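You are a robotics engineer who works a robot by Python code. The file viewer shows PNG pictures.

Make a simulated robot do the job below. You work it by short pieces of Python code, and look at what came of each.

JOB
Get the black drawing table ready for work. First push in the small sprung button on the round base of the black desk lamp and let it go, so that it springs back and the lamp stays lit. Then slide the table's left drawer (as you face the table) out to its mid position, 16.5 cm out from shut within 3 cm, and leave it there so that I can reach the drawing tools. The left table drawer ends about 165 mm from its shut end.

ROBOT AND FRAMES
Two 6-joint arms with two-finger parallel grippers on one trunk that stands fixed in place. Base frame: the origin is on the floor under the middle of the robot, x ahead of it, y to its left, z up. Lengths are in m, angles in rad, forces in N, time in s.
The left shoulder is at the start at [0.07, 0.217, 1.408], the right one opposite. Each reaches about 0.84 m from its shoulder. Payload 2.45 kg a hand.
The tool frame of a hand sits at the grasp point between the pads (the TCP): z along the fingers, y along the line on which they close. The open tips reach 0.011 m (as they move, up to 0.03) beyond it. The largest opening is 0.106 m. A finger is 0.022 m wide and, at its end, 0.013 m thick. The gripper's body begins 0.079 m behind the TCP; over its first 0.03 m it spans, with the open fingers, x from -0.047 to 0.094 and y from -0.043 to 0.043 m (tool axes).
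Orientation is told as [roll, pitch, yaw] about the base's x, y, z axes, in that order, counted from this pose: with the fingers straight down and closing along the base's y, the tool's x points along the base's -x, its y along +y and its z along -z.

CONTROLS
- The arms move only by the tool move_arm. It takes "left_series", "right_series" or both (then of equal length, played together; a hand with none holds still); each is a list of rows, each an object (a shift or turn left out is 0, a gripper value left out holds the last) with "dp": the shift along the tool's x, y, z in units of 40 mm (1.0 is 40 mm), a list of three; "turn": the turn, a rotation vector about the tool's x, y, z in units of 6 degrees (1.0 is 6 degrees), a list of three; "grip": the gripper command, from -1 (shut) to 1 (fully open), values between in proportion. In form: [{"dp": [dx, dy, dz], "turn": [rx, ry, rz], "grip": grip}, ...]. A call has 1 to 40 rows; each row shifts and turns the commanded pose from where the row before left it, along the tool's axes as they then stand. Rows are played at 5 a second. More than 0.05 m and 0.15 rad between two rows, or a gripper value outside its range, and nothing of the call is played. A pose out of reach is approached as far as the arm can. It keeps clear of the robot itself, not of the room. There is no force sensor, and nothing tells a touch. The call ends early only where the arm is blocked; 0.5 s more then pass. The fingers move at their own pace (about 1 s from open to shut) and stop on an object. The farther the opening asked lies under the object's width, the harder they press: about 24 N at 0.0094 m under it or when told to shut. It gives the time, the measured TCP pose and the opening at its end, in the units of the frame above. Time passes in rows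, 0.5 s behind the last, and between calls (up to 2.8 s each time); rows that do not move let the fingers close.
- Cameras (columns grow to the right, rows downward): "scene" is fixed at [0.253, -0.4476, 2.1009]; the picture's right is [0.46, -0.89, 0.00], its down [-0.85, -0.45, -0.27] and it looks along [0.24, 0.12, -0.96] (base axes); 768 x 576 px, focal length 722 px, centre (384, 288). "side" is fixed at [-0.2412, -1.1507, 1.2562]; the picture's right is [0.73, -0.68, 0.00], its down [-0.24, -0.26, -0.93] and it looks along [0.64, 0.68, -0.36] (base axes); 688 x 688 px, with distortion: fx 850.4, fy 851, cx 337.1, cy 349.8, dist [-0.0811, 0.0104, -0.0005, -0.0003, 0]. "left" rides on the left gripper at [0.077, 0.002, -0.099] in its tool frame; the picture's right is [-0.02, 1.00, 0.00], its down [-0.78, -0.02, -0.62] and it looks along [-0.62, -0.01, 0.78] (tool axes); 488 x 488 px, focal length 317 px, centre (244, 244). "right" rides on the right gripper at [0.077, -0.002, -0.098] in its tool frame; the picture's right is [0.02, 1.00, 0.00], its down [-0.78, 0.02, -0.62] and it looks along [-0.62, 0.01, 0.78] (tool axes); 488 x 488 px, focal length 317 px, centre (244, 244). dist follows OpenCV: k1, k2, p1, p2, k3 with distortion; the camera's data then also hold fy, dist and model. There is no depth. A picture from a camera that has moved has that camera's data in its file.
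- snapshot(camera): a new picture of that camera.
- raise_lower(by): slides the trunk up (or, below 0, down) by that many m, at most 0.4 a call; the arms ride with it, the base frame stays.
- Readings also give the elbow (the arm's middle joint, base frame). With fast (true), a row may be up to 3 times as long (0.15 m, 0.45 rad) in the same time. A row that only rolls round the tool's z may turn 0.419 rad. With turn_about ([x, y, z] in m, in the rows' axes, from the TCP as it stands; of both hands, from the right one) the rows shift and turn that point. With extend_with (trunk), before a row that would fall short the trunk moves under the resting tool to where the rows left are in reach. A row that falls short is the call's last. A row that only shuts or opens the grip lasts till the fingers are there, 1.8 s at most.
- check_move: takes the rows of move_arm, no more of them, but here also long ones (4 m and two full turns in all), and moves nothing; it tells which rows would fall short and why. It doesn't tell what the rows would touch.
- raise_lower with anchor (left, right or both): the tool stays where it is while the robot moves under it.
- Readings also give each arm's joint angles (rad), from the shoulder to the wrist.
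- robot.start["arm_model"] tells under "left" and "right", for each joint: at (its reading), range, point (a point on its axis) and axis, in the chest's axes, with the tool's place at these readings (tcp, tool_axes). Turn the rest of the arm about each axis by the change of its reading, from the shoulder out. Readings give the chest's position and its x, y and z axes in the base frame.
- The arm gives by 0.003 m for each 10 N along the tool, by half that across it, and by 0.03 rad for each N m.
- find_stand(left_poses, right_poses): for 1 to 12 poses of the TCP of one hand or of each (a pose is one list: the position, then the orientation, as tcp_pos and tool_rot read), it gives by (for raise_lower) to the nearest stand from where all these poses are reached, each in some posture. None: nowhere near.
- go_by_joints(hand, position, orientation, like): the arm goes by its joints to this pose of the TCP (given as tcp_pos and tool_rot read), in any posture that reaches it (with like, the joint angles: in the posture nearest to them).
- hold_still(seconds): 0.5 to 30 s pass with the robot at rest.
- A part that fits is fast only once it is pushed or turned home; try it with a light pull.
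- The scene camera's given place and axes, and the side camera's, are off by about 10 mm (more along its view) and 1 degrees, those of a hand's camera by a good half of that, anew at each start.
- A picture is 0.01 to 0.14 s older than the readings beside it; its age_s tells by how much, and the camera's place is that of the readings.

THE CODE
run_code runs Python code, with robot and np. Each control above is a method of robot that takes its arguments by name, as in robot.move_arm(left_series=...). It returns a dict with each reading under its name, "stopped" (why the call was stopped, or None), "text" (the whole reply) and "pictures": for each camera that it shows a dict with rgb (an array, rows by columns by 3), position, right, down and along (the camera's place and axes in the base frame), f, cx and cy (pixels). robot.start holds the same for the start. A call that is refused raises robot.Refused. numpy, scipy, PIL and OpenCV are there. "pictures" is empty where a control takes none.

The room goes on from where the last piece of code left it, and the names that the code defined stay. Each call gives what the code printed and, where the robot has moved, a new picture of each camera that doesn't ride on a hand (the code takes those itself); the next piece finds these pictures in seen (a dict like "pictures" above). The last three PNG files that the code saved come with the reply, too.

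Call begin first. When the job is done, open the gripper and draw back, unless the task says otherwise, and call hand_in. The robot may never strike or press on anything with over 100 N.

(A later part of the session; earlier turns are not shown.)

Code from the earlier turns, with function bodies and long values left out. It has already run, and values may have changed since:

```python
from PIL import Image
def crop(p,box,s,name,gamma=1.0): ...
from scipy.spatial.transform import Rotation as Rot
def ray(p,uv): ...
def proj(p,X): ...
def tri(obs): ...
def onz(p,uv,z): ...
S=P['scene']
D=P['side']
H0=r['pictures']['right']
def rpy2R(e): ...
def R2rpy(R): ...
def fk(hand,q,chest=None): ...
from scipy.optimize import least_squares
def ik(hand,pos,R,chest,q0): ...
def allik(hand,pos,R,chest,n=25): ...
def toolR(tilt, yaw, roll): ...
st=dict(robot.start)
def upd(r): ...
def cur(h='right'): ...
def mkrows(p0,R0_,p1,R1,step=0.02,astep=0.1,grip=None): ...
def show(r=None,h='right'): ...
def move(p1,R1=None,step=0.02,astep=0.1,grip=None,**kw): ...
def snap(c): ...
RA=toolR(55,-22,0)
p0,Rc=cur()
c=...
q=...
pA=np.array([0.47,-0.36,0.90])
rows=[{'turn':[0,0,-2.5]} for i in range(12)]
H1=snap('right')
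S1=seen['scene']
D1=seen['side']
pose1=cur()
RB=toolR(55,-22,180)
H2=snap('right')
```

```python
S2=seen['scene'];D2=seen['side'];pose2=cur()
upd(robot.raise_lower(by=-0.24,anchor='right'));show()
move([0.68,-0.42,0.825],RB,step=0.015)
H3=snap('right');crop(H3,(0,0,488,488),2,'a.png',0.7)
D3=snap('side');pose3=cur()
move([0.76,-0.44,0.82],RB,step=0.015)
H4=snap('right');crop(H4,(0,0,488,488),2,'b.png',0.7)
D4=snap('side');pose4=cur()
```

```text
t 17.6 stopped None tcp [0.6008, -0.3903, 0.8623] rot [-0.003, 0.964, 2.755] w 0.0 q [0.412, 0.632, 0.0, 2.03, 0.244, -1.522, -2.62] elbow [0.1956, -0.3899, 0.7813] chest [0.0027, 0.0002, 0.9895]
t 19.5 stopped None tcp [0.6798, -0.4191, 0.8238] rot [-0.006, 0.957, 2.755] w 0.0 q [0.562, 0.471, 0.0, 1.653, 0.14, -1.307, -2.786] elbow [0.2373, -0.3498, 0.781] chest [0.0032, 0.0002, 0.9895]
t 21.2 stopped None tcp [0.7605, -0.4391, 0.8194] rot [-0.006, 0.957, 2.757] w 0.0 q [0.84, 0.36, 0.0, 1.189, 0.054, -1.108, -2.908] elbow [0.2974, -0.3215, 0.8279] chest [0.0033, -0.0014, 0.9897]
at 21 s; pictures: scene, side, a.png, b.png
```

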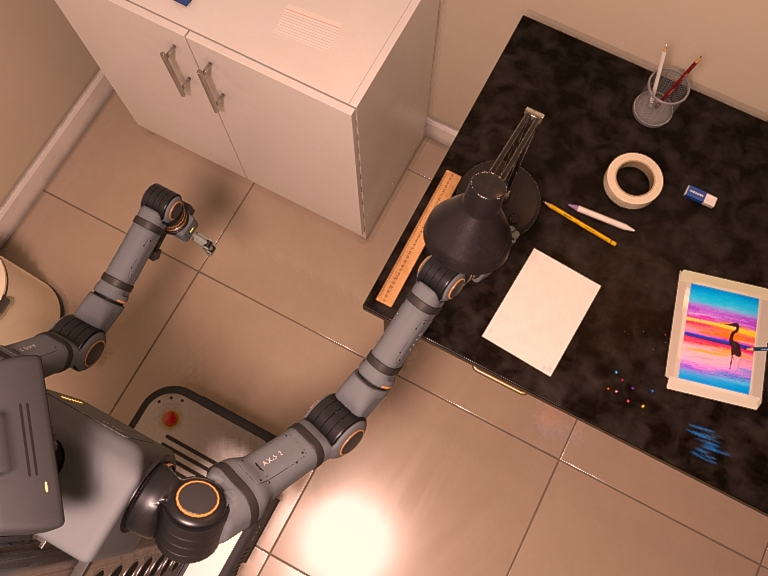

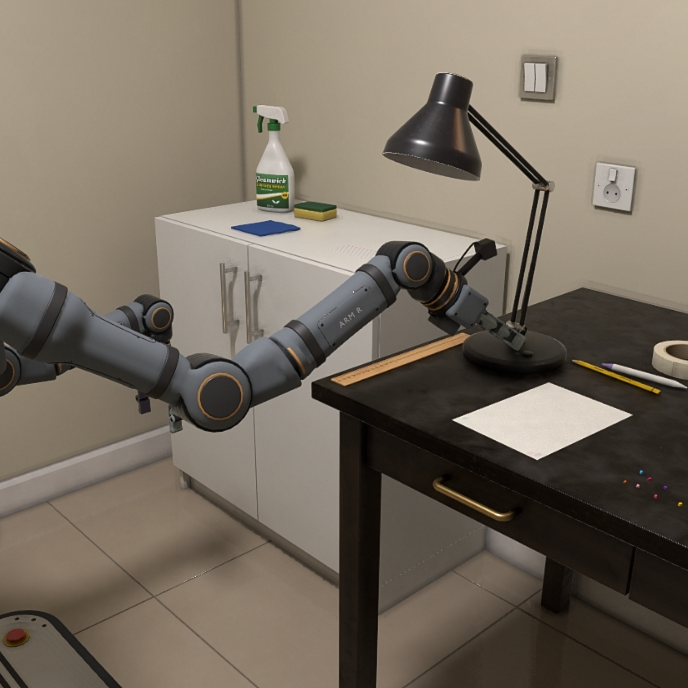

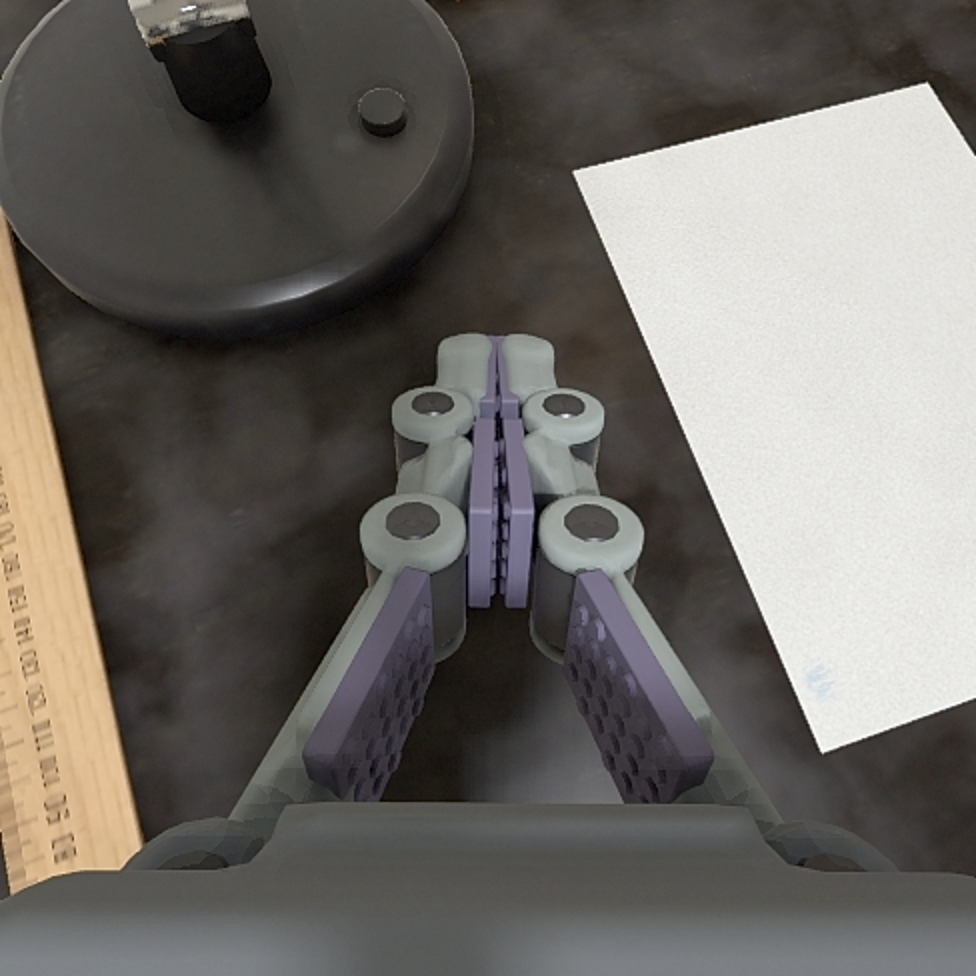

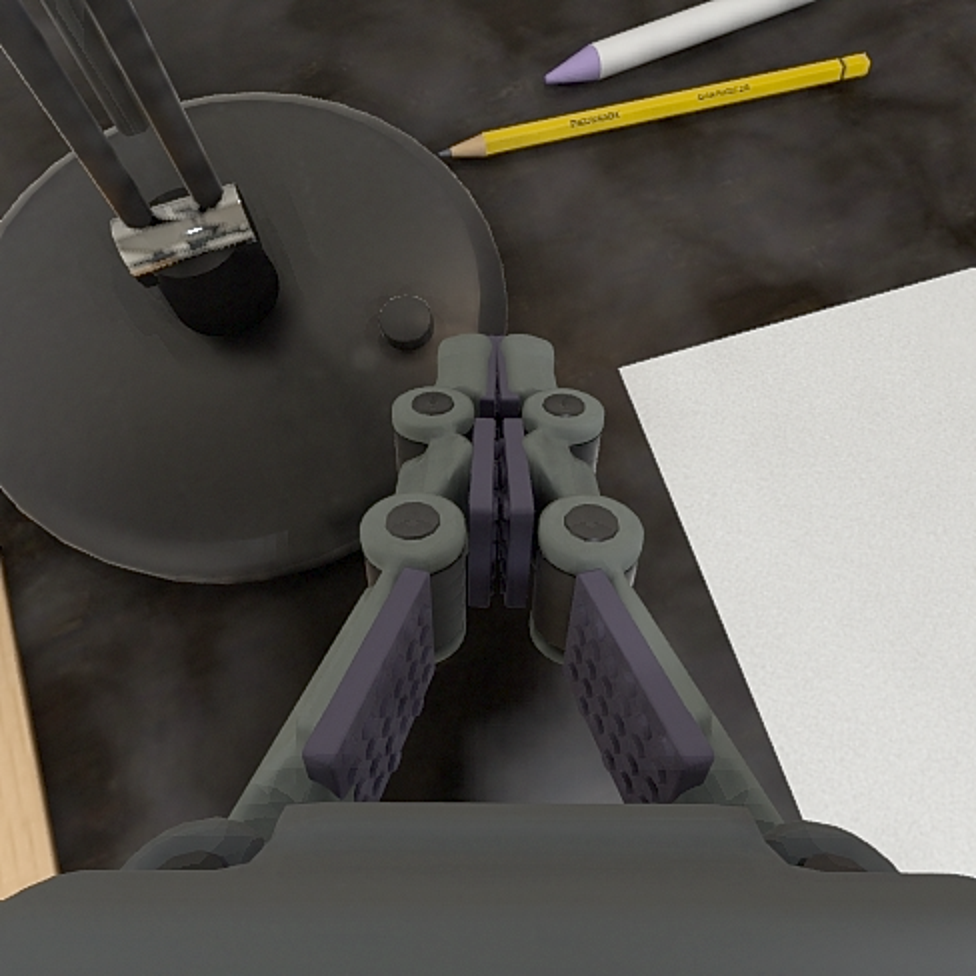

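```python
def h(u,v): return (u/2-0.5+0.0,v/2-0.5)
print('button',*tri([(H2,h(401,34)),(H3,h(382,107)),(H4,h(405,317))]))
print('paper FL',*tri([(H2,h(551,91)),(H3,h(573,171)),(H4,h(618,368))]))
print('paper NL',*tri([(H1,h(633,264)),(H2,h(735,505)),(H3,h(823,754))]))
print('paper FR',*tri([(H2,h(836,23)),(H3,h(928,82))]))
def marks(p,box,s,pts,name,gamma=0.6):
    from PIL import ImageDraw
    a=(255*(p['rgb']/255.)**gamma).astype(np.uint8)
    im=Image.fromarray(a).crop(box); im=im.resize((int(im.width*s),int(im.height*s)),Image.BICUBIC)
    d=ImageDraw.Draw(im)
    for X in pts:
        u,v=proj(p,X);u=(u+0.5-box[0])*s;v=(v+0.5-box[1])*s
        d.ellipse([u-3,v-3,u+3,v+3],fill=(255,0,0))
    im.save(name)
def tp(pose,L): return [pose[0]+pose[1]@np.array(l) for l in L]
L=[(0,0,0),(0.011,0.013,0.02),(-0.011,0.013,0.02),(0.011,-0.013,0.02),(-0.011,-0.013,0.02)]
marks(D1,(270,260,370,350),10,tp(pose1,L),'a.png')
marks(S1,(360,310,430,380),14,tp(pose1,L),'b.png')
marks(H4,(180,130,320,270),7,tp(pose4,L),'c.png')
```

```text
button [ 0.8308 -0.4409  0.7743] [0.001  0.0001 0.001 ]
paper FL [ 0.8016 -0.5017  0.7527] [0.001  0.0002 0.0011]
paper NL [ 0.5933 -0.4877  0.7514] [0.0016 0.0007 0.001 ]
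paper FR [ 0.7906 -0.6455  0.7549] [0.0001 0.0001]
at 21 s; pictures: a.png, b.png, c.png
```

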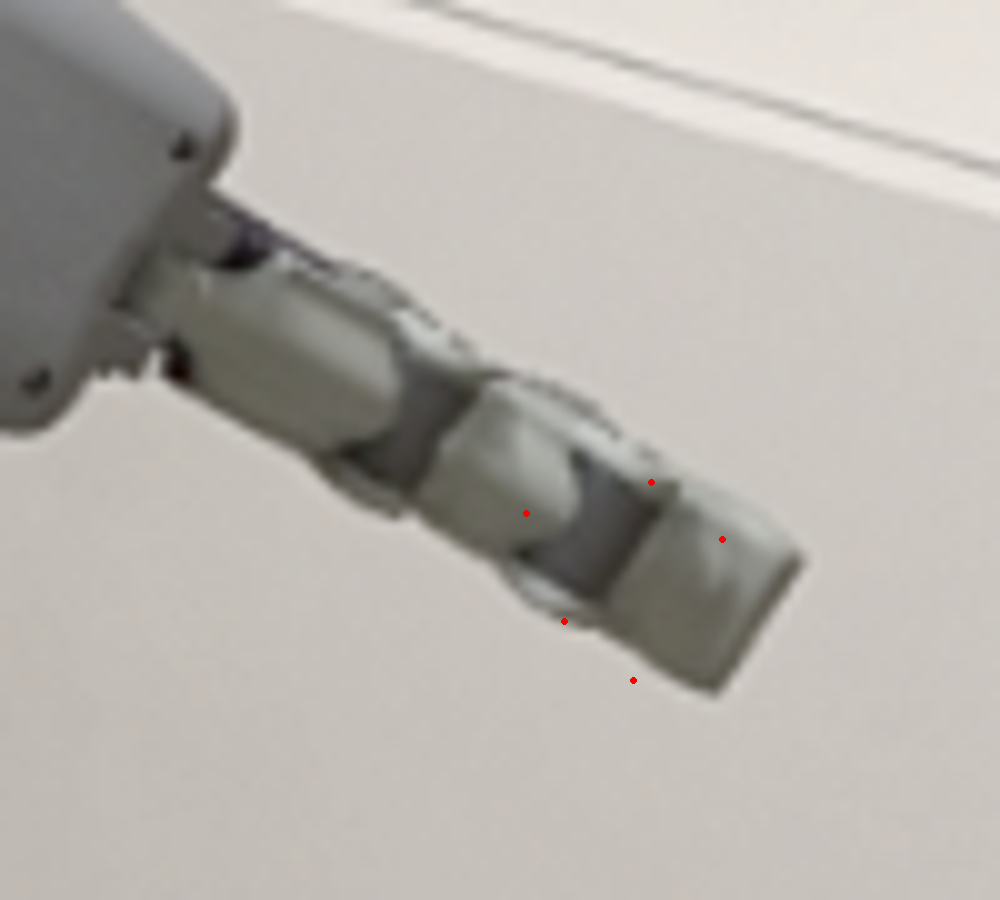

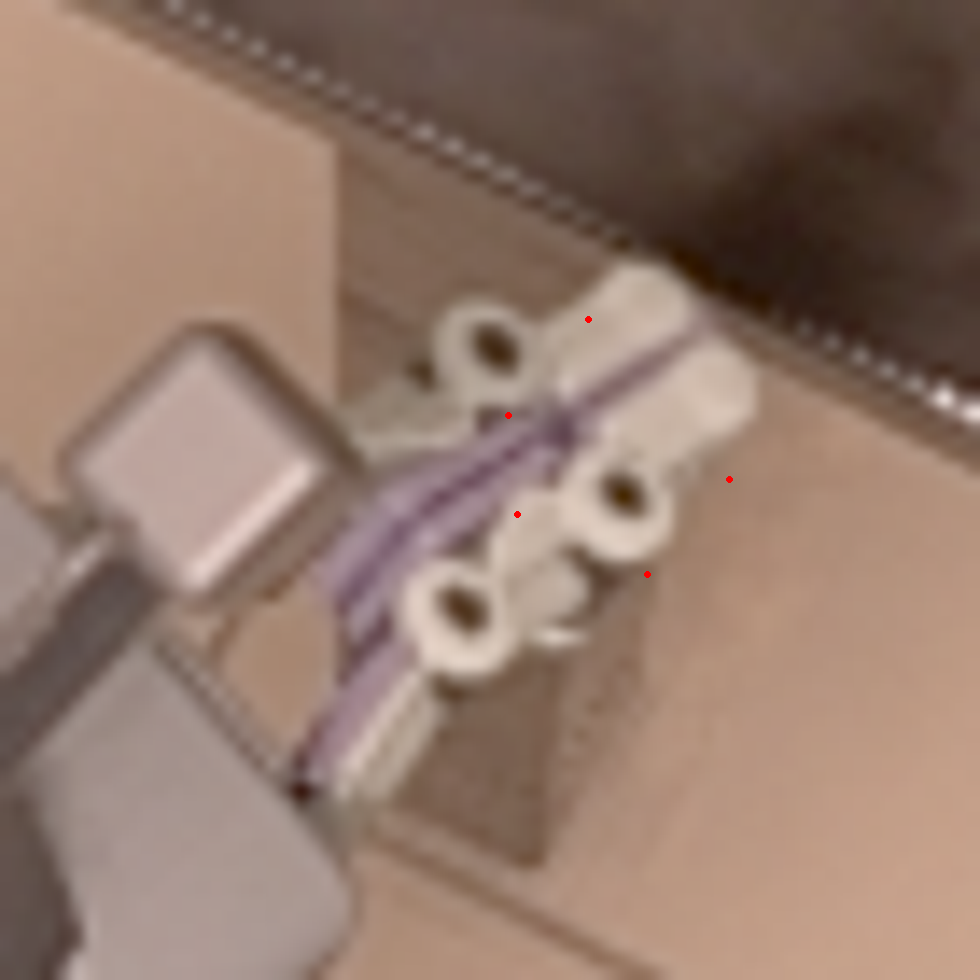

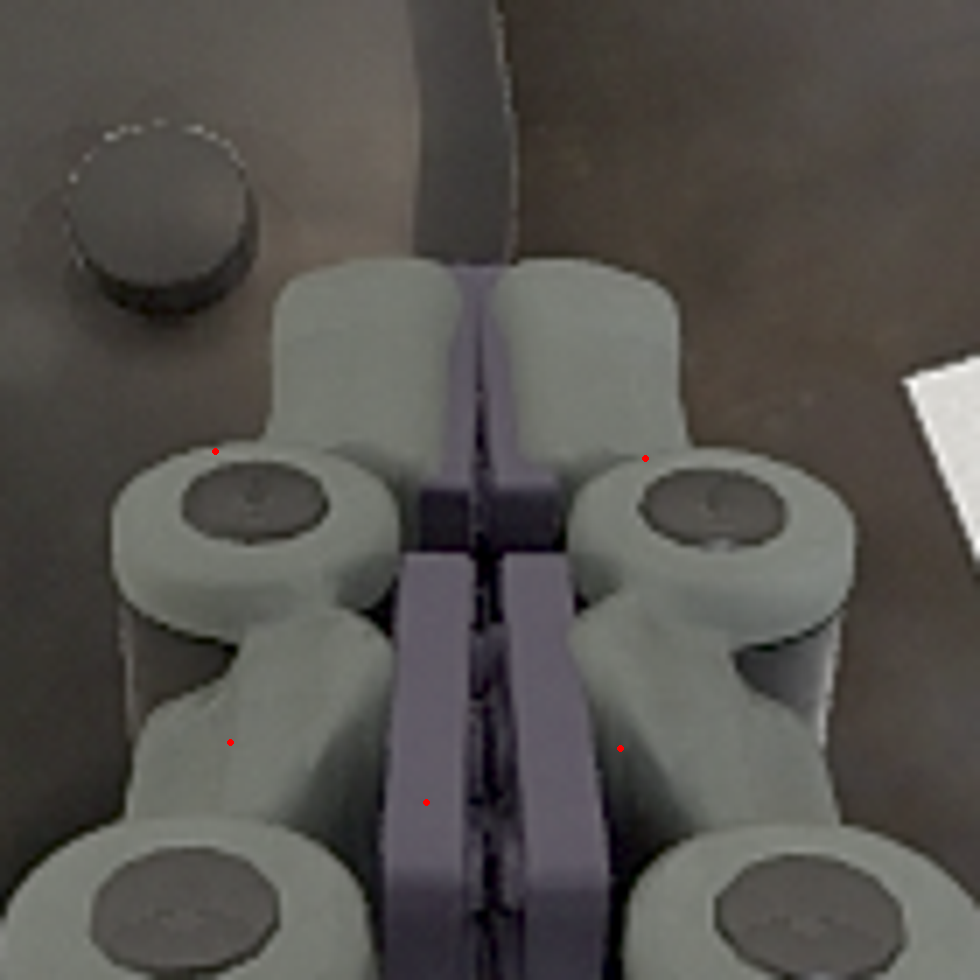

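```python
L=[(0.011,0.011,0.03),(-0.011,0.011,0.03)]
def mosaic(items,name):
    ims=[Image.open(i) for i in items];W=sum(i.width for i in ims);Hh=max(i.height for i in ims)
    o=Image.new('RGB',(W,Hh));x=0
    for i in ims:o.paste(i,(x,0));x+=i.width
    o.save(name)
marks(D2,(390,300,440,350),10,tp(pose2,L),'/tmp/1.png',0.5)
marks(D3,(440,315,490,365),10,tp(pose3,L),'/tmp/2.png',0.5)
marks(D4,(490,320,540,370),10,tp(pose4,L),'/tmp/3.png',0.5)
mosaic(['/tmp/1.png','/tmp/2.png','/tmp/3.png'],'a.png')
marks(D,(505,335,555,375),14,[],'/tmp/1.png',0.45)
marks(S,(495,200,535,240),14,[],'/tmp/2.png',0.45)
mosaic(['/tmp/1.png','/tmp/2.png'],'b.png')
marks(H2,(180,0,220,40),12,[],'/tmp/1.png',0.5)
marks(H3,(170,35,210,75),12,[],'/tmp/2.png',0.5)
marks(S2,(430,270,470,310),12,[],'/tmp/3.png',0.5)
mosaic(['/tmp/1.png','/tmp/2.png','/tmp/3.png'],'c.png')
```

```text
at 21 s; pictures: 2.png, 3.png, c.png
```

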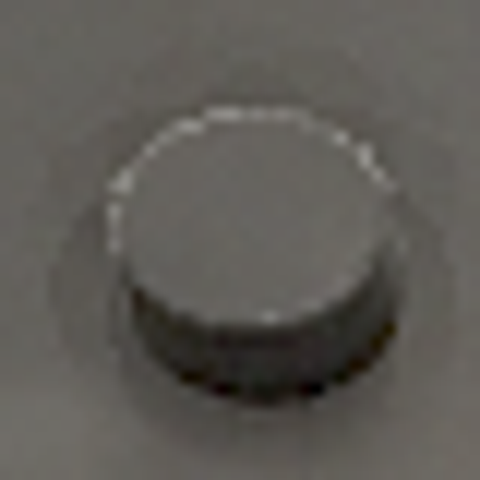

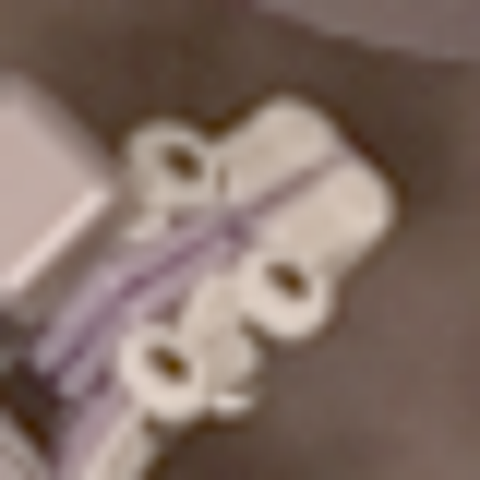

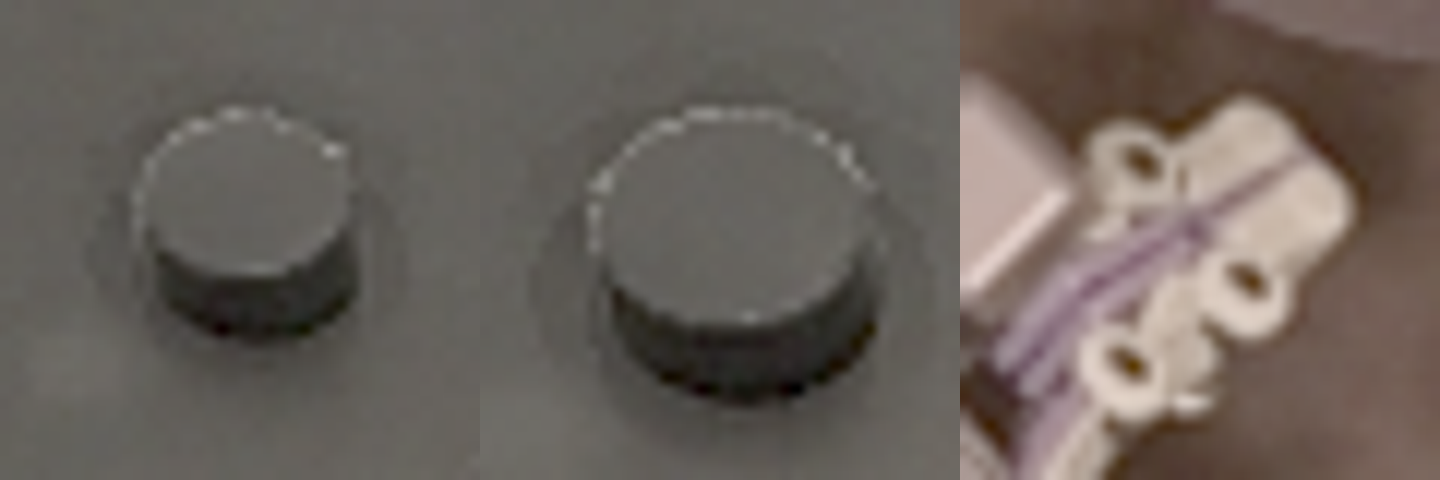

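View /workdir/runs/start0/a.png

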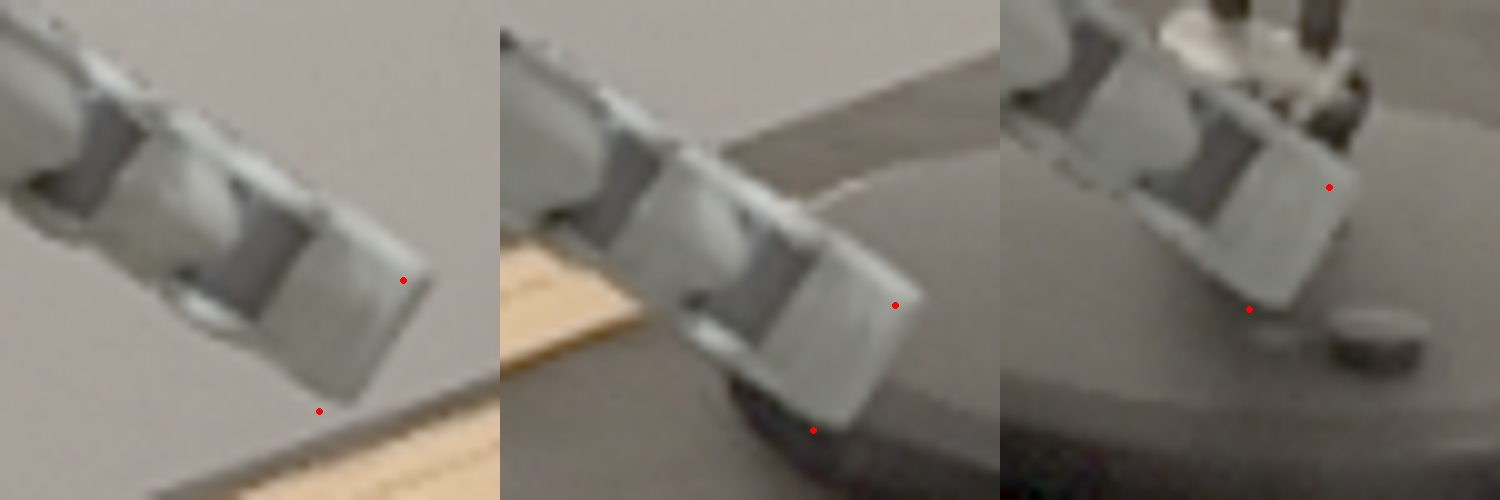

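View /workdir/runs/start0/b.png

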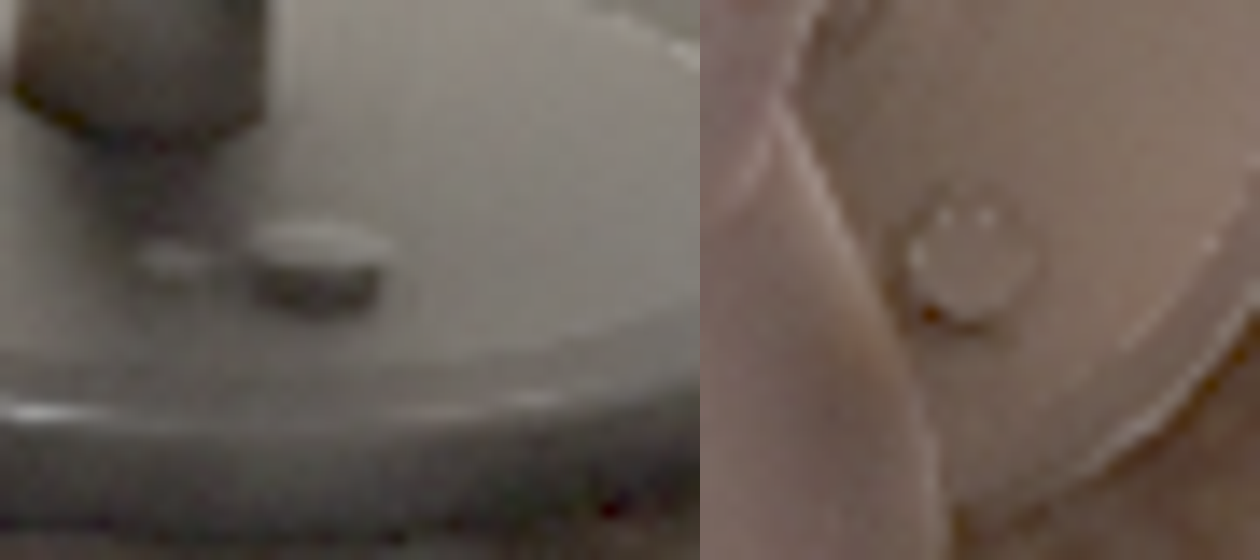

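```python
def c(u,v,box,s): return (box[0]+u/s-0.5,box[1]+v/s-0.5)
pose0=(np.array(robot.start['right_tcp_pos']),rpy2R(robot.start['right_tool_rot']))
def camR(p): return np.array([p['right'],p['down'],p['along']]).T
def adj(p,d):
    q=dict(p);Rc=camR(p);q['position']=np.array(p['position'])+Rc@d[:3];Rn=Rc@Rot.from_rotvec(d[3:]).as_matrix()
    q['right'],q['down'],q['along']=Rn.T;return q
W={'btn':[('S',S,c(270,258,(495,200),14)),('D',D,c(320,247,(505,335),14)),('H',H2,c(245,193,(180,0),12)),('H',H3,c(250,218,(170,35),12)),('H',H4,c(160,206,(180,130),7))],
 'pFL':[('S',S,(534.5,248)),('D',D,(548,381.6)),('H',H0,(189.5,392.5)),('H',H2,h(551,91)),('H',H3,h(573,171)),('H',H4,h(618,368))],
 'pNL':[('S',S,(482,336)),('D',D,(452,419.6)),('H',H0,(187.3,319.5)),('H',H1,h(633,264)),('H',H2,h(735,505)),('H',H3,h(823,754))],
 'pFR':[('S',S,(601,286)),('D',D,(632.5,414.3)),('H',H0,(105.5,389.5)),('H',H2,h(836,23)),('H',H3,h(928,82))],
 'pNR':[('S',S,(550,375)),('D',D,(537,459.3)),('H',H0,(79.6,314)),('H',H1,h(898,195))],
 'cor':[('S',S,(363,305)),('D',D,(311.5,381.5)),('H',H0,(358,293.5)),('H',H1,h(202,528))]}
bx=(180,130)
T={'pinL':[('H',H4,pose4,c(255,500,bx,7)),('S',S1,pose1,c(495,348,(360,310),14)),('S',S2,pose2,c(180,160,(430,270),12))],
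   'pinR':[('H',H4,pose4,c(713,508,bx,7)),('S',S1,pose1,c(623,495,(360,310),14)),('S',S2,pose2,c(287,283,(430,270),12))],
   'pin2R':[('H',H4,pose4,c(808,920,bx,7)),('S',S1,pose1,c(462,608,(360,310),14)),('S',S2,pose2,c(168,362,(430,270),12))],
   'pin2L':[('H',H4,pose4,c(185,910,bx,7))],
   'tipc':[('H',H4,pose4,c(475,265,bx,7)),('S',S1,pose1,c(705,328,(360,310),14)),('S',S2,pose2,c(350,155,(430,270),12))],
   'tipU':[('D',D1,pose1,c(803,560,(270,260),10)),('D',D2,pose2,c(436,276,(390,300),10)),('D',D3,pose3,c(424,295,(440,315),10)),('D',D4,pose4,c(361,183,(490,320),10))],
   'tipD':[('D',D1,pose1,c(715,697,(270,260),10)),('D',D2,pose2,c(352,406,(390,300),10)),('D',D3,pose3,c(342,430,(440,315),10)),('D',D4,pose4,c(283,310,(490,320),10))]}
Wn=list(W);
def unpack(x):
    d={'S':x[0:6],'D':x[6:12],'H':x[12:18]}
    t=x[18:];a,b,zz,a2,b2,z2,tz,ty=t[:8]
    tp_={'pinL':(a,-b,zz),'pinR':(a,b,zz),'pin2L':(a2,-b2,z2),'pin2R':(a2,b2,z2),'tipc':(0.0105,0,tz-0.0005),'tipU':(0.011,ty,tz),'tipD':(-0.011,ty,tz)}
    return d,tp_,t[8:].reshape(-1,3)
def res(x):
    d,tp_,X=unpack(x);r=[]
    for n,Xi in zip(Wn,X):
        for k,p,uv in W[n]: r+=list((proj(adj(p,d[k]),Xi)-uv)/(1.0 if k=='H' else 0.6))
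    for n in T:
        for k,p,po,uv in T[n]: r+=list((proj(adj(p,d[k]),po[0]+po[1]@np.array(tp_[n]))-uv)/0.6)
    for k,(sp,sr) in {'S':(0.008,0.012),'D':(0.008,0.012),'H':(0.004,0.008)}.items(): r+=list(d[k][:3]/sp)+list(d[k][3:]/sr)
    r+=[(x[18+6]-0.03)/0.0015,(x[18+7]-0.009)/0.002]
    r+=list((X[1:,2]-X[1:,2].mean())/0.0007)
    return np.array(r)
x0=np.r_[np.zeros(18),[0.013,0.013,0.01,0.013,0.015,-0.015,0.03,0.009],np.array([tri([(p,uv) for k,p,uv in W[n]])[0] for n in Wn]).ravel()]
sol=least_squares(res,x0,x_scale=0.01);dcal,tp_,X=unpack(sol.x)
cov=np.linalg.inv(sol.jac.T@sol.jac)
print('rms',np.sqrt(np.mean(sol.fun**2)),np.abs(sol.fun).max());print(dcal);print({k:np.array(v) for k,v in tp_.items()})
for n,Xi in zip(Wn,X):print(n,Xi)
print('btn sd',np.sqrt(np.diag(cov))[26:29])
```

```text
rms 0.5238325224362866 1.9188737678156838
{'S': array([ 0.0004,  0.0056, -0.0102,  0.    , -0.0017, -0.0038]), 'D': array([ 0.0019,  0.0032, -0.0019,  0.0027, -0.0069, -0.0011]), 'H': array([-0.0036,  0.0077,  0.0013, -0.0007,  0.0061,  0.0062])}
{'pinL': array([ 0.0122, -0.0118, -0.0032]), 'pinR': array([ 0.0122,  0.0118, -0.0032]), 'pin2L': array([ 0.0112, -0.0127, -0.034 ]), 'pin2R': array([ 0.0112,  0.0127, -0.034 ]), 'tipc': array([0.0105, 0.    , 0.0286]), 'tipU': array([0.011 , 0.0082, 0.0291]), 'tipD': array([-0.011 ,  0.0082,  0.0291])}
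btn [ 0.8233 -0.4369  0.7724]
pFL [ 0.7956 -0.4982  0.7486]
pNL [ 0.5867 -0.4835  0.7481]
pFR [ 0.7856 -0.6464  0.7484]
pNR [ 0.5768 -0.6311  0.7481]
cor [ 0.5323 -0.252   0.7483]
btn sd [0.0013 0.0006 0.0014]
at 21 s; pictures: none, as the robot has not moved
```

```python
BT=X[0].copy();tipL=np.array([-0.011,0,0.029])
def tip(): p,R=cur();return p+R@tipL
def tgt(dz): return BT+np.array([0,0,dz])-RB@tipL
print(tgt(0.012),robot.check_move(right_series=mkrows(*cur(),tgt(-0.008),RB))['text'])
move(tgt(0.025),RB,step=0.012)
move(tgt(0.012),RB,step=0.005)
print('tip-btn',tip()-BT)
def look(pts=()):
    global Hn,Dn
    Hn=snap('right');Dn=snap('side')
    marks(adj(Hn,dcal['H']),(170,110,330,270),4,pts,'/tmp/1.jpg',0.6)
    marks(adj(Dn,dcal['D']),(485,305,565,385),8,pts,'/tmp/2.jpg',0.5)
    mosaic(['/tmp/1.jpg','/tmp/2.jpg'],'a.png')
look([BT,tip()])
```

```text
[ 0.8071 -0.4304  0.8101] every row is in reach
t 22.4 stopped None tcp [0.8056, -0.4333, 0.8244] rot [0.006, 0.964, 2.754] w 0.0 q [1.042, 0.283, 0.0, 0.857, -0.049, -0.963, -2.916] elbow [0.3333, -0.3023, 0.8699] chest [0.0035, -0.0013, 0.9897]
t 24.1 stopped None tcp [0.8083, -0.4284, 0.8092] rot [0.005, 0.963, 2.762] w 0.0 q [1.03, 0.276, 0.0, 0.836, -0.047, -0.932, -2.918] elbow [0.3303, -0.2975, 0.8666] chest [0.0035, -0.0013, 0.9897]
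tip-btn [0.0012 0.0019 0.0112]
at 24 s; pictures: scene, side, a.png
```

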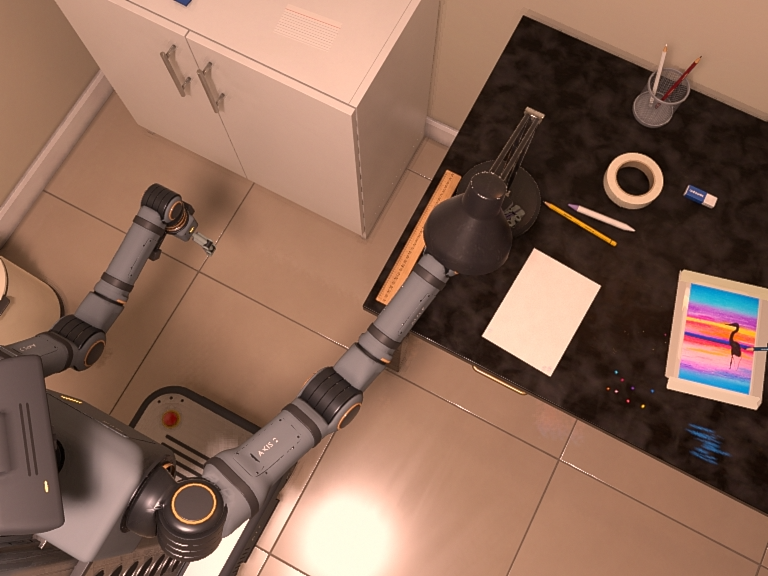

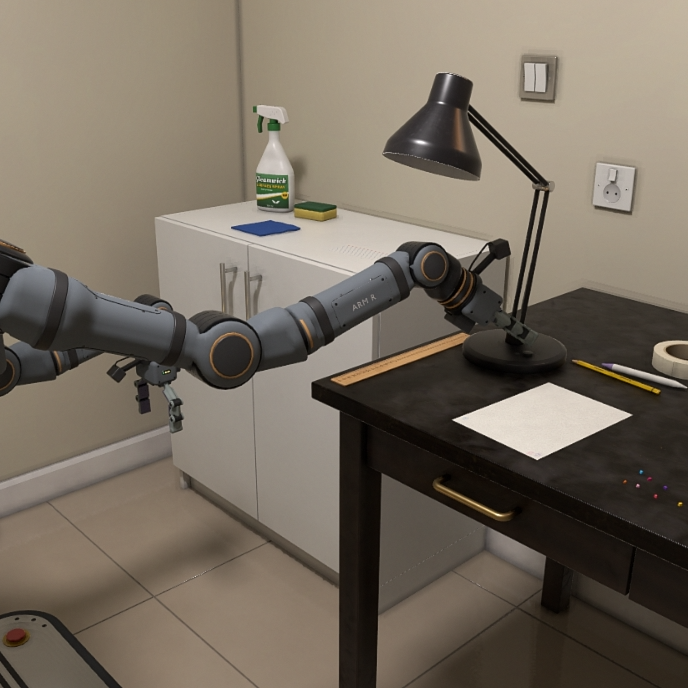

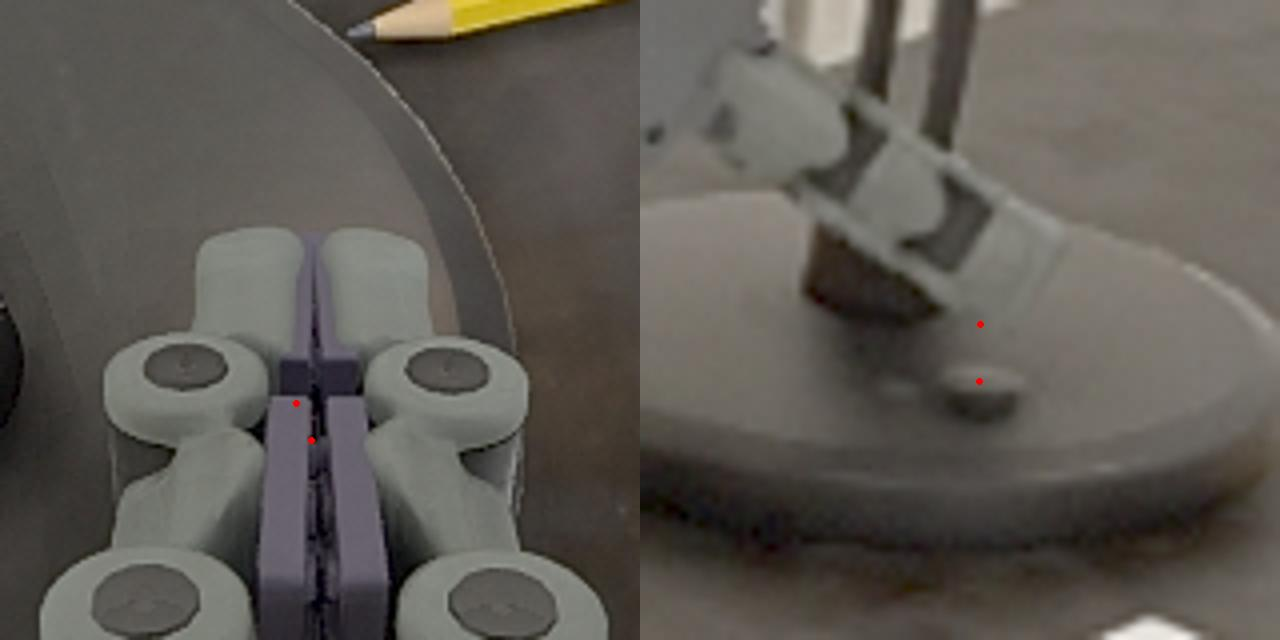

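```python
def shift(d,n=None,step=0.003,**kw):
    p,R=cur();d=np.array(d,float)
    if n is None:n=int(max(1,np.ceil(np.linalg.norm(d)/step)))
    r=upd(robot.move_arm(right_series=[{'dp':(R.T@d/n/0.04).tolist()}]*n,**kw));show();return r
shift([-0.001,-0.0015,-0.009]);print('tip-btn',tip()-BT)
shift([0,0,-0.005],step=0.0015);print('tip-btn',tip()-BT)
look()
```

```text
t 25.3 stopped None tcp [0.8086, -0.4318, 0.8008] rot [0.005, 0.963, 2.762] w 0.0 q [1.025, 0.278, 0.0, 0.819, -0.047, -0.909, -2.915] elbow [0.3307, -0.2987, 0.8689] chest [0.0035, -0.0013, 0.9897]
tip-btn [ 0.0015 -0.0015  0.0028]
t 26.6 stopped None tcp [0.8075, -0.4309, 0.7978] rot [0.004, 0.964, 2.763] w 0.0 q [1.014, 0.278, 0.0, 0.824, -0.045, -0.902, -2.913] elbow [0.3307, -0.2968, 0.8634] chest [0.0033, -0.0011, 0.9897]
tip-btn [ 0.0005 -0.0006 -0.0002]
at 27 s; pictures: scene, side, a.png
```

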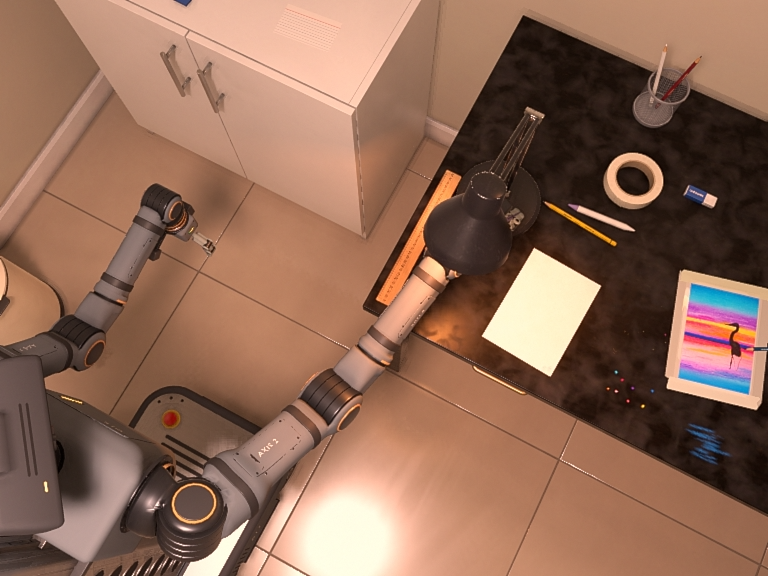

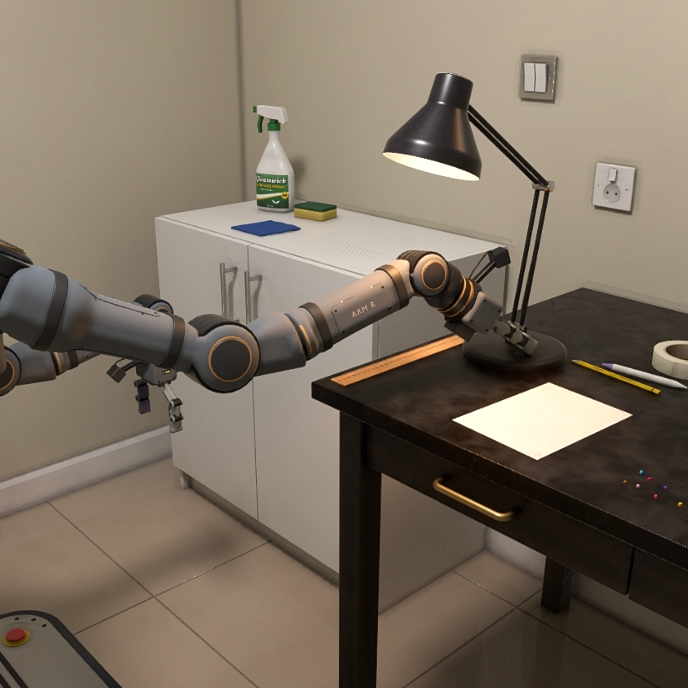

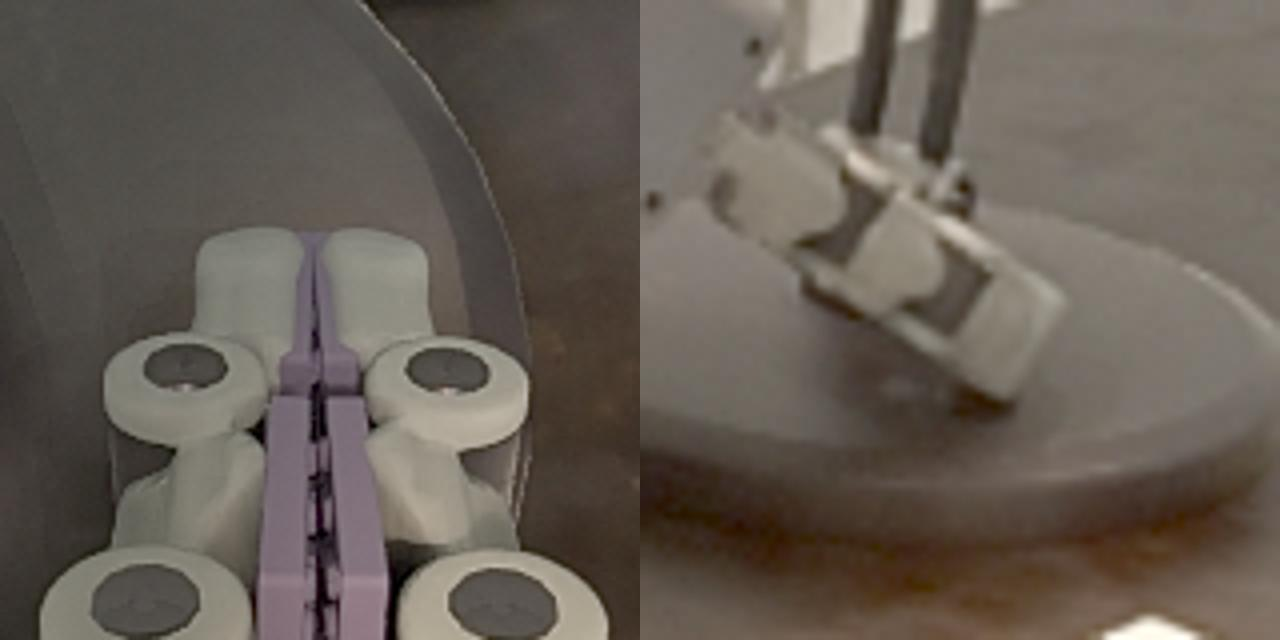

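```python
shift([0,0,0.025],step=0.006)
move([0.74,-0.43,0.825],RB,step=0.015)
look()
```

```text
t 28.1 stopped None tcp [0.8082, -0.4309, 0.8222] rot [0.006, 0.961, 2.762] w 0.0 q [1.045, 0.278, 0.0, 0.846, -0.044, -0.956, -2.923] elbow [0.331, -0.2968, 0.8699] chest [0.0036, -0.0012, 0.9897]
t 29.7 stopped None tcp [0.7403, -0.4305, 0.8254] rot [-0.007, 0.955, 2.755] w 0.0 q [0.768, 0.374, 0.0, 1.328, 0.066, -1.18, -2.88] elbow [0.2845, -0.3229, 0.8104] chest [0.0034, -0.0013, 0.9897]
at 30 s; pictures: scene, side, a.png
```

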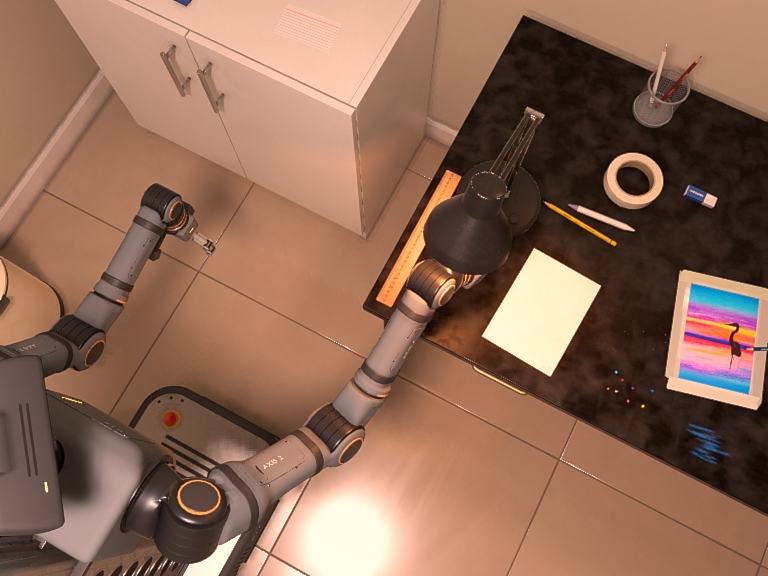

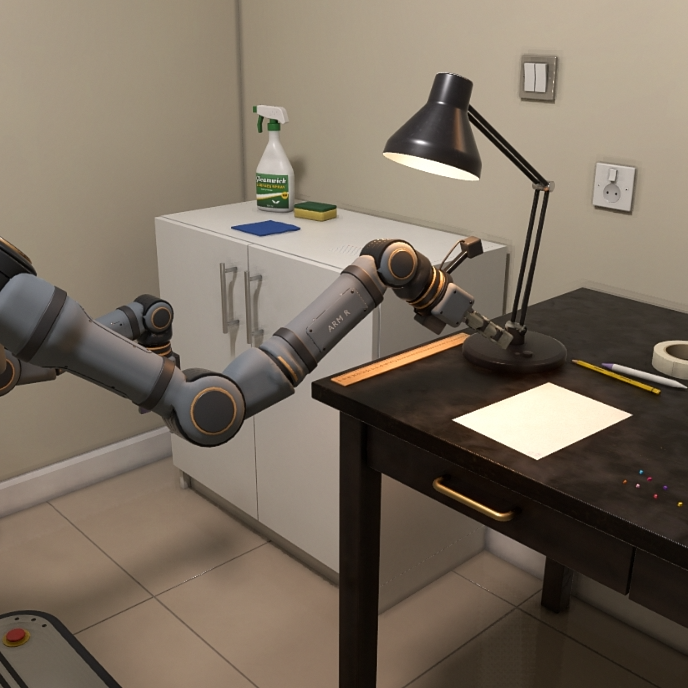

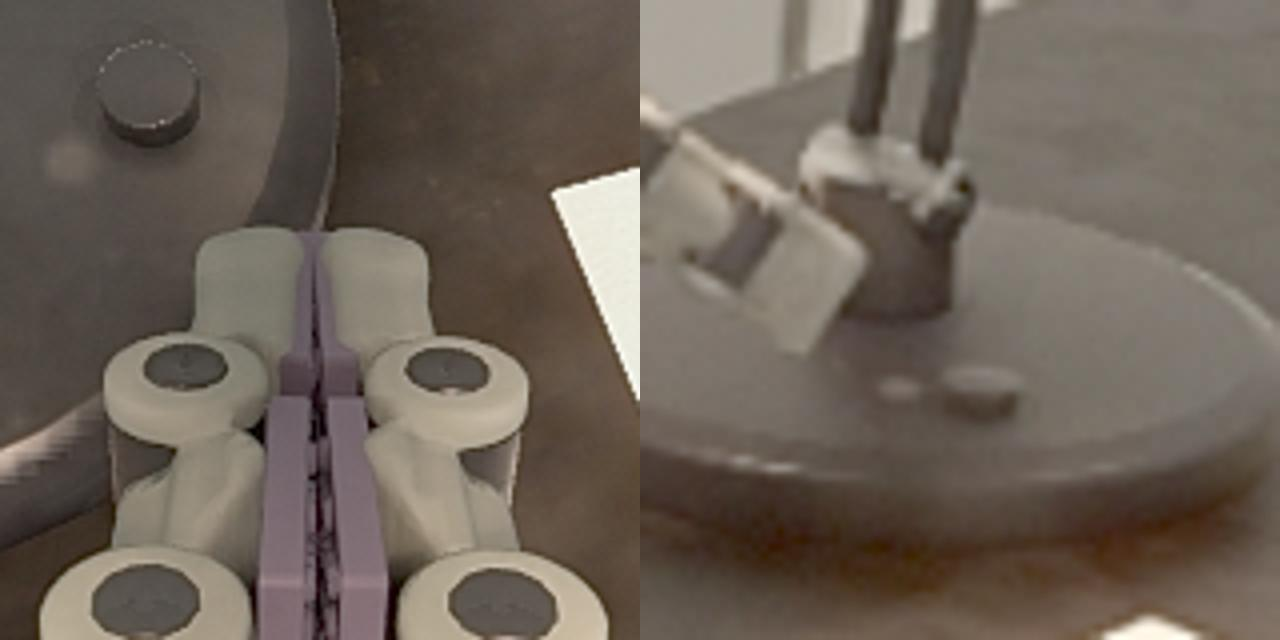

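```python
move([0.60,-0.40,0.84],RB,step=0.02)
upd(robot.raise_lower(by=0.11,anchor='right'));show()
RC=toolR(65,-25,180)
p=np.array([0.46,-0.47,0.82])
print(robot.check_move(right_series=mkrows(*cur(),p,RC))['text'])
q=np.array(st['right_joint angles'])
print(ik('right',p,RC,st['chest position'],q))
for cz in (1.0,1.05,1.1):
 for tilt in (80,90):
  for yaw in (0,-15):
   out=[];q=[0,0.7,0,1.2,0.3,0.5,-1]
   for x in (0.53,0.365,0.30):
    q,e=ik('right',np.array([x,-0.555,0.672]),toolR(tilt,yaw,270),[0.003,-0.001,cz],q);out.append(str(q[[0,1,3,4,5,6]].round(2))+str(round(e,3)))
   print(cz,tilt,yaw,*out)
```

```text
t 31.9 stopped None tcp [0.6003, -0.3979, 0.8365] rot [-0.006, 0.962, 2.757] w 0.0 q [0.335, 0.675, 0.0, 2.021, 0.262, -1.44, -2.578] elbow [0.1732, -0.4023, 0.7766] chest [0.0028, -0.0014, 0.9897]
t 34.2 stopped None tcp [0.6001, -0.3992, 0.8368] rot [-0.004, 0.962, 2.758] w 0.0 q [0.124, 0.574, 0.0, 1.929, 0.11, -1.168, -2.553] elbow [0.133, -0.3779, 0.8517] chest [0.0028, -0.0014, 1.0968]
right hand would fall short: row 6, 7, 8 (row 6: the arm can't take that pose from this posture; short by 0.019 m and 0.017 rad; the last pose is in reach with the trunk moved by 0.1 m; with extend_with the robot looks for a place from which the rows are in reach)
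(array([-0.73  ,  1.5701,  0.    ,  2.1555, -0.2789, -1.0667, -1.1256]), np.float64(0.035205110010225894))
1.0 80 0 [-0.42  1.11  1.41  0.7   0.34 -1.14]0.0 [-1.06  1.35  1.49  1.28  0.96 -1.46]0.048 [-1.07  1.21  1.46  1.14  0.96 -1.45]0.08
1.0 80 -15 [-0.43  1.06  1.58  1.9   0.36 -2.33]0.0 [-1.05  1.3   1.68  1.7   0.96 -1.86]0.05 [-1.07  1.15  1.62  1.5   0.96 -1.78]0.079
1.0 90 0 [-0.31  0.95  1.29  0.52  0.52 -1.1 ]0.0 [-0.91  1.18  1.45  1.11  0.96 -1.44]0.038 [-0.95  1.09  1.45  1.05  0.96 -1.46]0.081
1.0 90 -15 [-0.35  0.9   1.46  1.34  0.44 -1.94]0.0 [-0.92  1.13  1.62  1.48  0.96 -1.82]0.036 [-0.95  1.02  1.57  1.34  0.96 -1.76]0.075
1.05 80 0 [-0.25  0.9   1.23  0.16  0.39 -0.82]0.0 [-1.11  1.34  1.5   1.29  0.96 -1.49]0.006 [-1.08  1.17  1.45  1.1   0.96 -1.44]0.037
1.05 80 -15 [-0.3   0.84  1.41  1.41  0.26 -2.05]0.0 [-1.1   1.3   1.67  1.69  0.96 -1.84]0.008 [-1.11  1.13  1.61  1.47  0.96 -1.76]0.035
1.05 90 0 [-0.16  0.79  1.07  0.19  0.62 -0.94]0.0 [-0.87  1.07  1.39  0.95  0.96 -1.37]0.003 [-0.93  1.02  1.4   0.96  0.96 -1.42]0.047
1.05 90 -15 [-0.23  0.73  1.27  0.9   0.44 -1.65]0.0 [-0.91  1.04  1.57  1.37  0.94 -1.77]0.0 [-0.95  0.95  1.52  1.25  0.96 -1.71]0.036
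1.1 80 0 [-0.1   0.75  0.99 -0.1   0.52 -0.73]0.0 [-0.8   1.    1.33  0.78  0.77 -1.28]0.0 [-1.01  1.05  1.37  0.91  0.94 -1.36]0.0
1.1 80 -15 [-0.18  0.69  1.2   0.77  0.28 -1.57]0.0 [-0.84  0.96  1.52  1.31  0.71 -1.76]0.0 [-1.05  1.02  1.55  1.34  0.9  -1.72]0.0
1.1 90 0 [ 0.03  0.66  0.76 -0.03  0.79 -0.89]0.0 [-0.62  0.84  1.15  0.56  0.94 -1.19]0.0 [-0.84  0.9   1.29  0.77  0.96 -1.33]0.028
1.1 90 -15 [-0.09  0.61  1.01  0.53  0.54 -1.4 ]0.0 [-0.69  0.79  1.35  1.    0.83 -1.6 ]0.0 [-0.87  0.83  1.4   1.05  0.96 -1.6 ]0.006
at 34 s; pictures: scene, side
```

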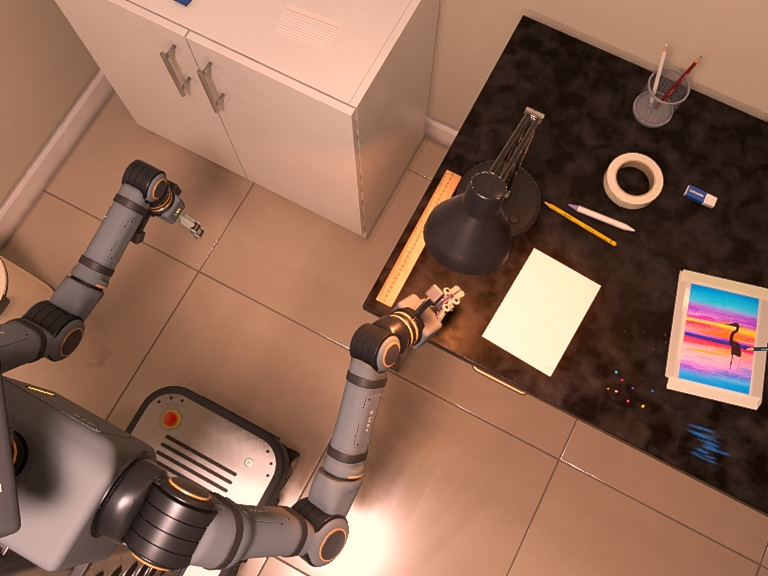

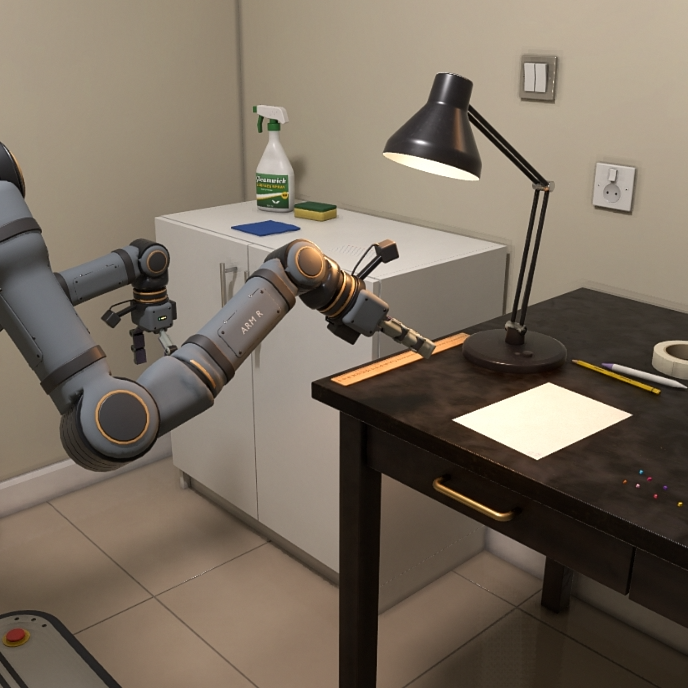

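```python
upd(robot.raise_lower(by=0.12,anchor='right'));show()
p=np.array([0.45,-0.47,0.81])
t=robot.check_move(right_series=mkrows(*cur(),p,RC))['text'];print(t)
if 'every row' in t:
    move(p,RC,step=0.02)
    H5=snap('right');pose5=cur();crop(H5,(0,0,488,488),2,'a.png',0.7)
```

```text
t 36.6 stopped None tcp [0.5997, -0.3996, 0.8385] rot [-0.004, 0.962, 2.758] w 0.0 q [0.031, 0.414, 0.0, 1.693, -0.054, -0.852, -2.559] elbow [0.1083, -0.3369, 0.9432] chest [0.0025, -0.0005, 1.2143]
every row is in reach
t 38.9 stopped None tcp [0.4487, -0.4693, 0.808] rot [0.004, 1.14, 2.705] w 0.0 q [-0.614, 0.866, 0.0, 1.906, -0.62, -0.654, -1.499] elbow [-0.0168, -0.4441, 1.0417] chest [0.0018, -0.0001, 1.2146]
at 39 s; pictures: scene, side, a.png
```

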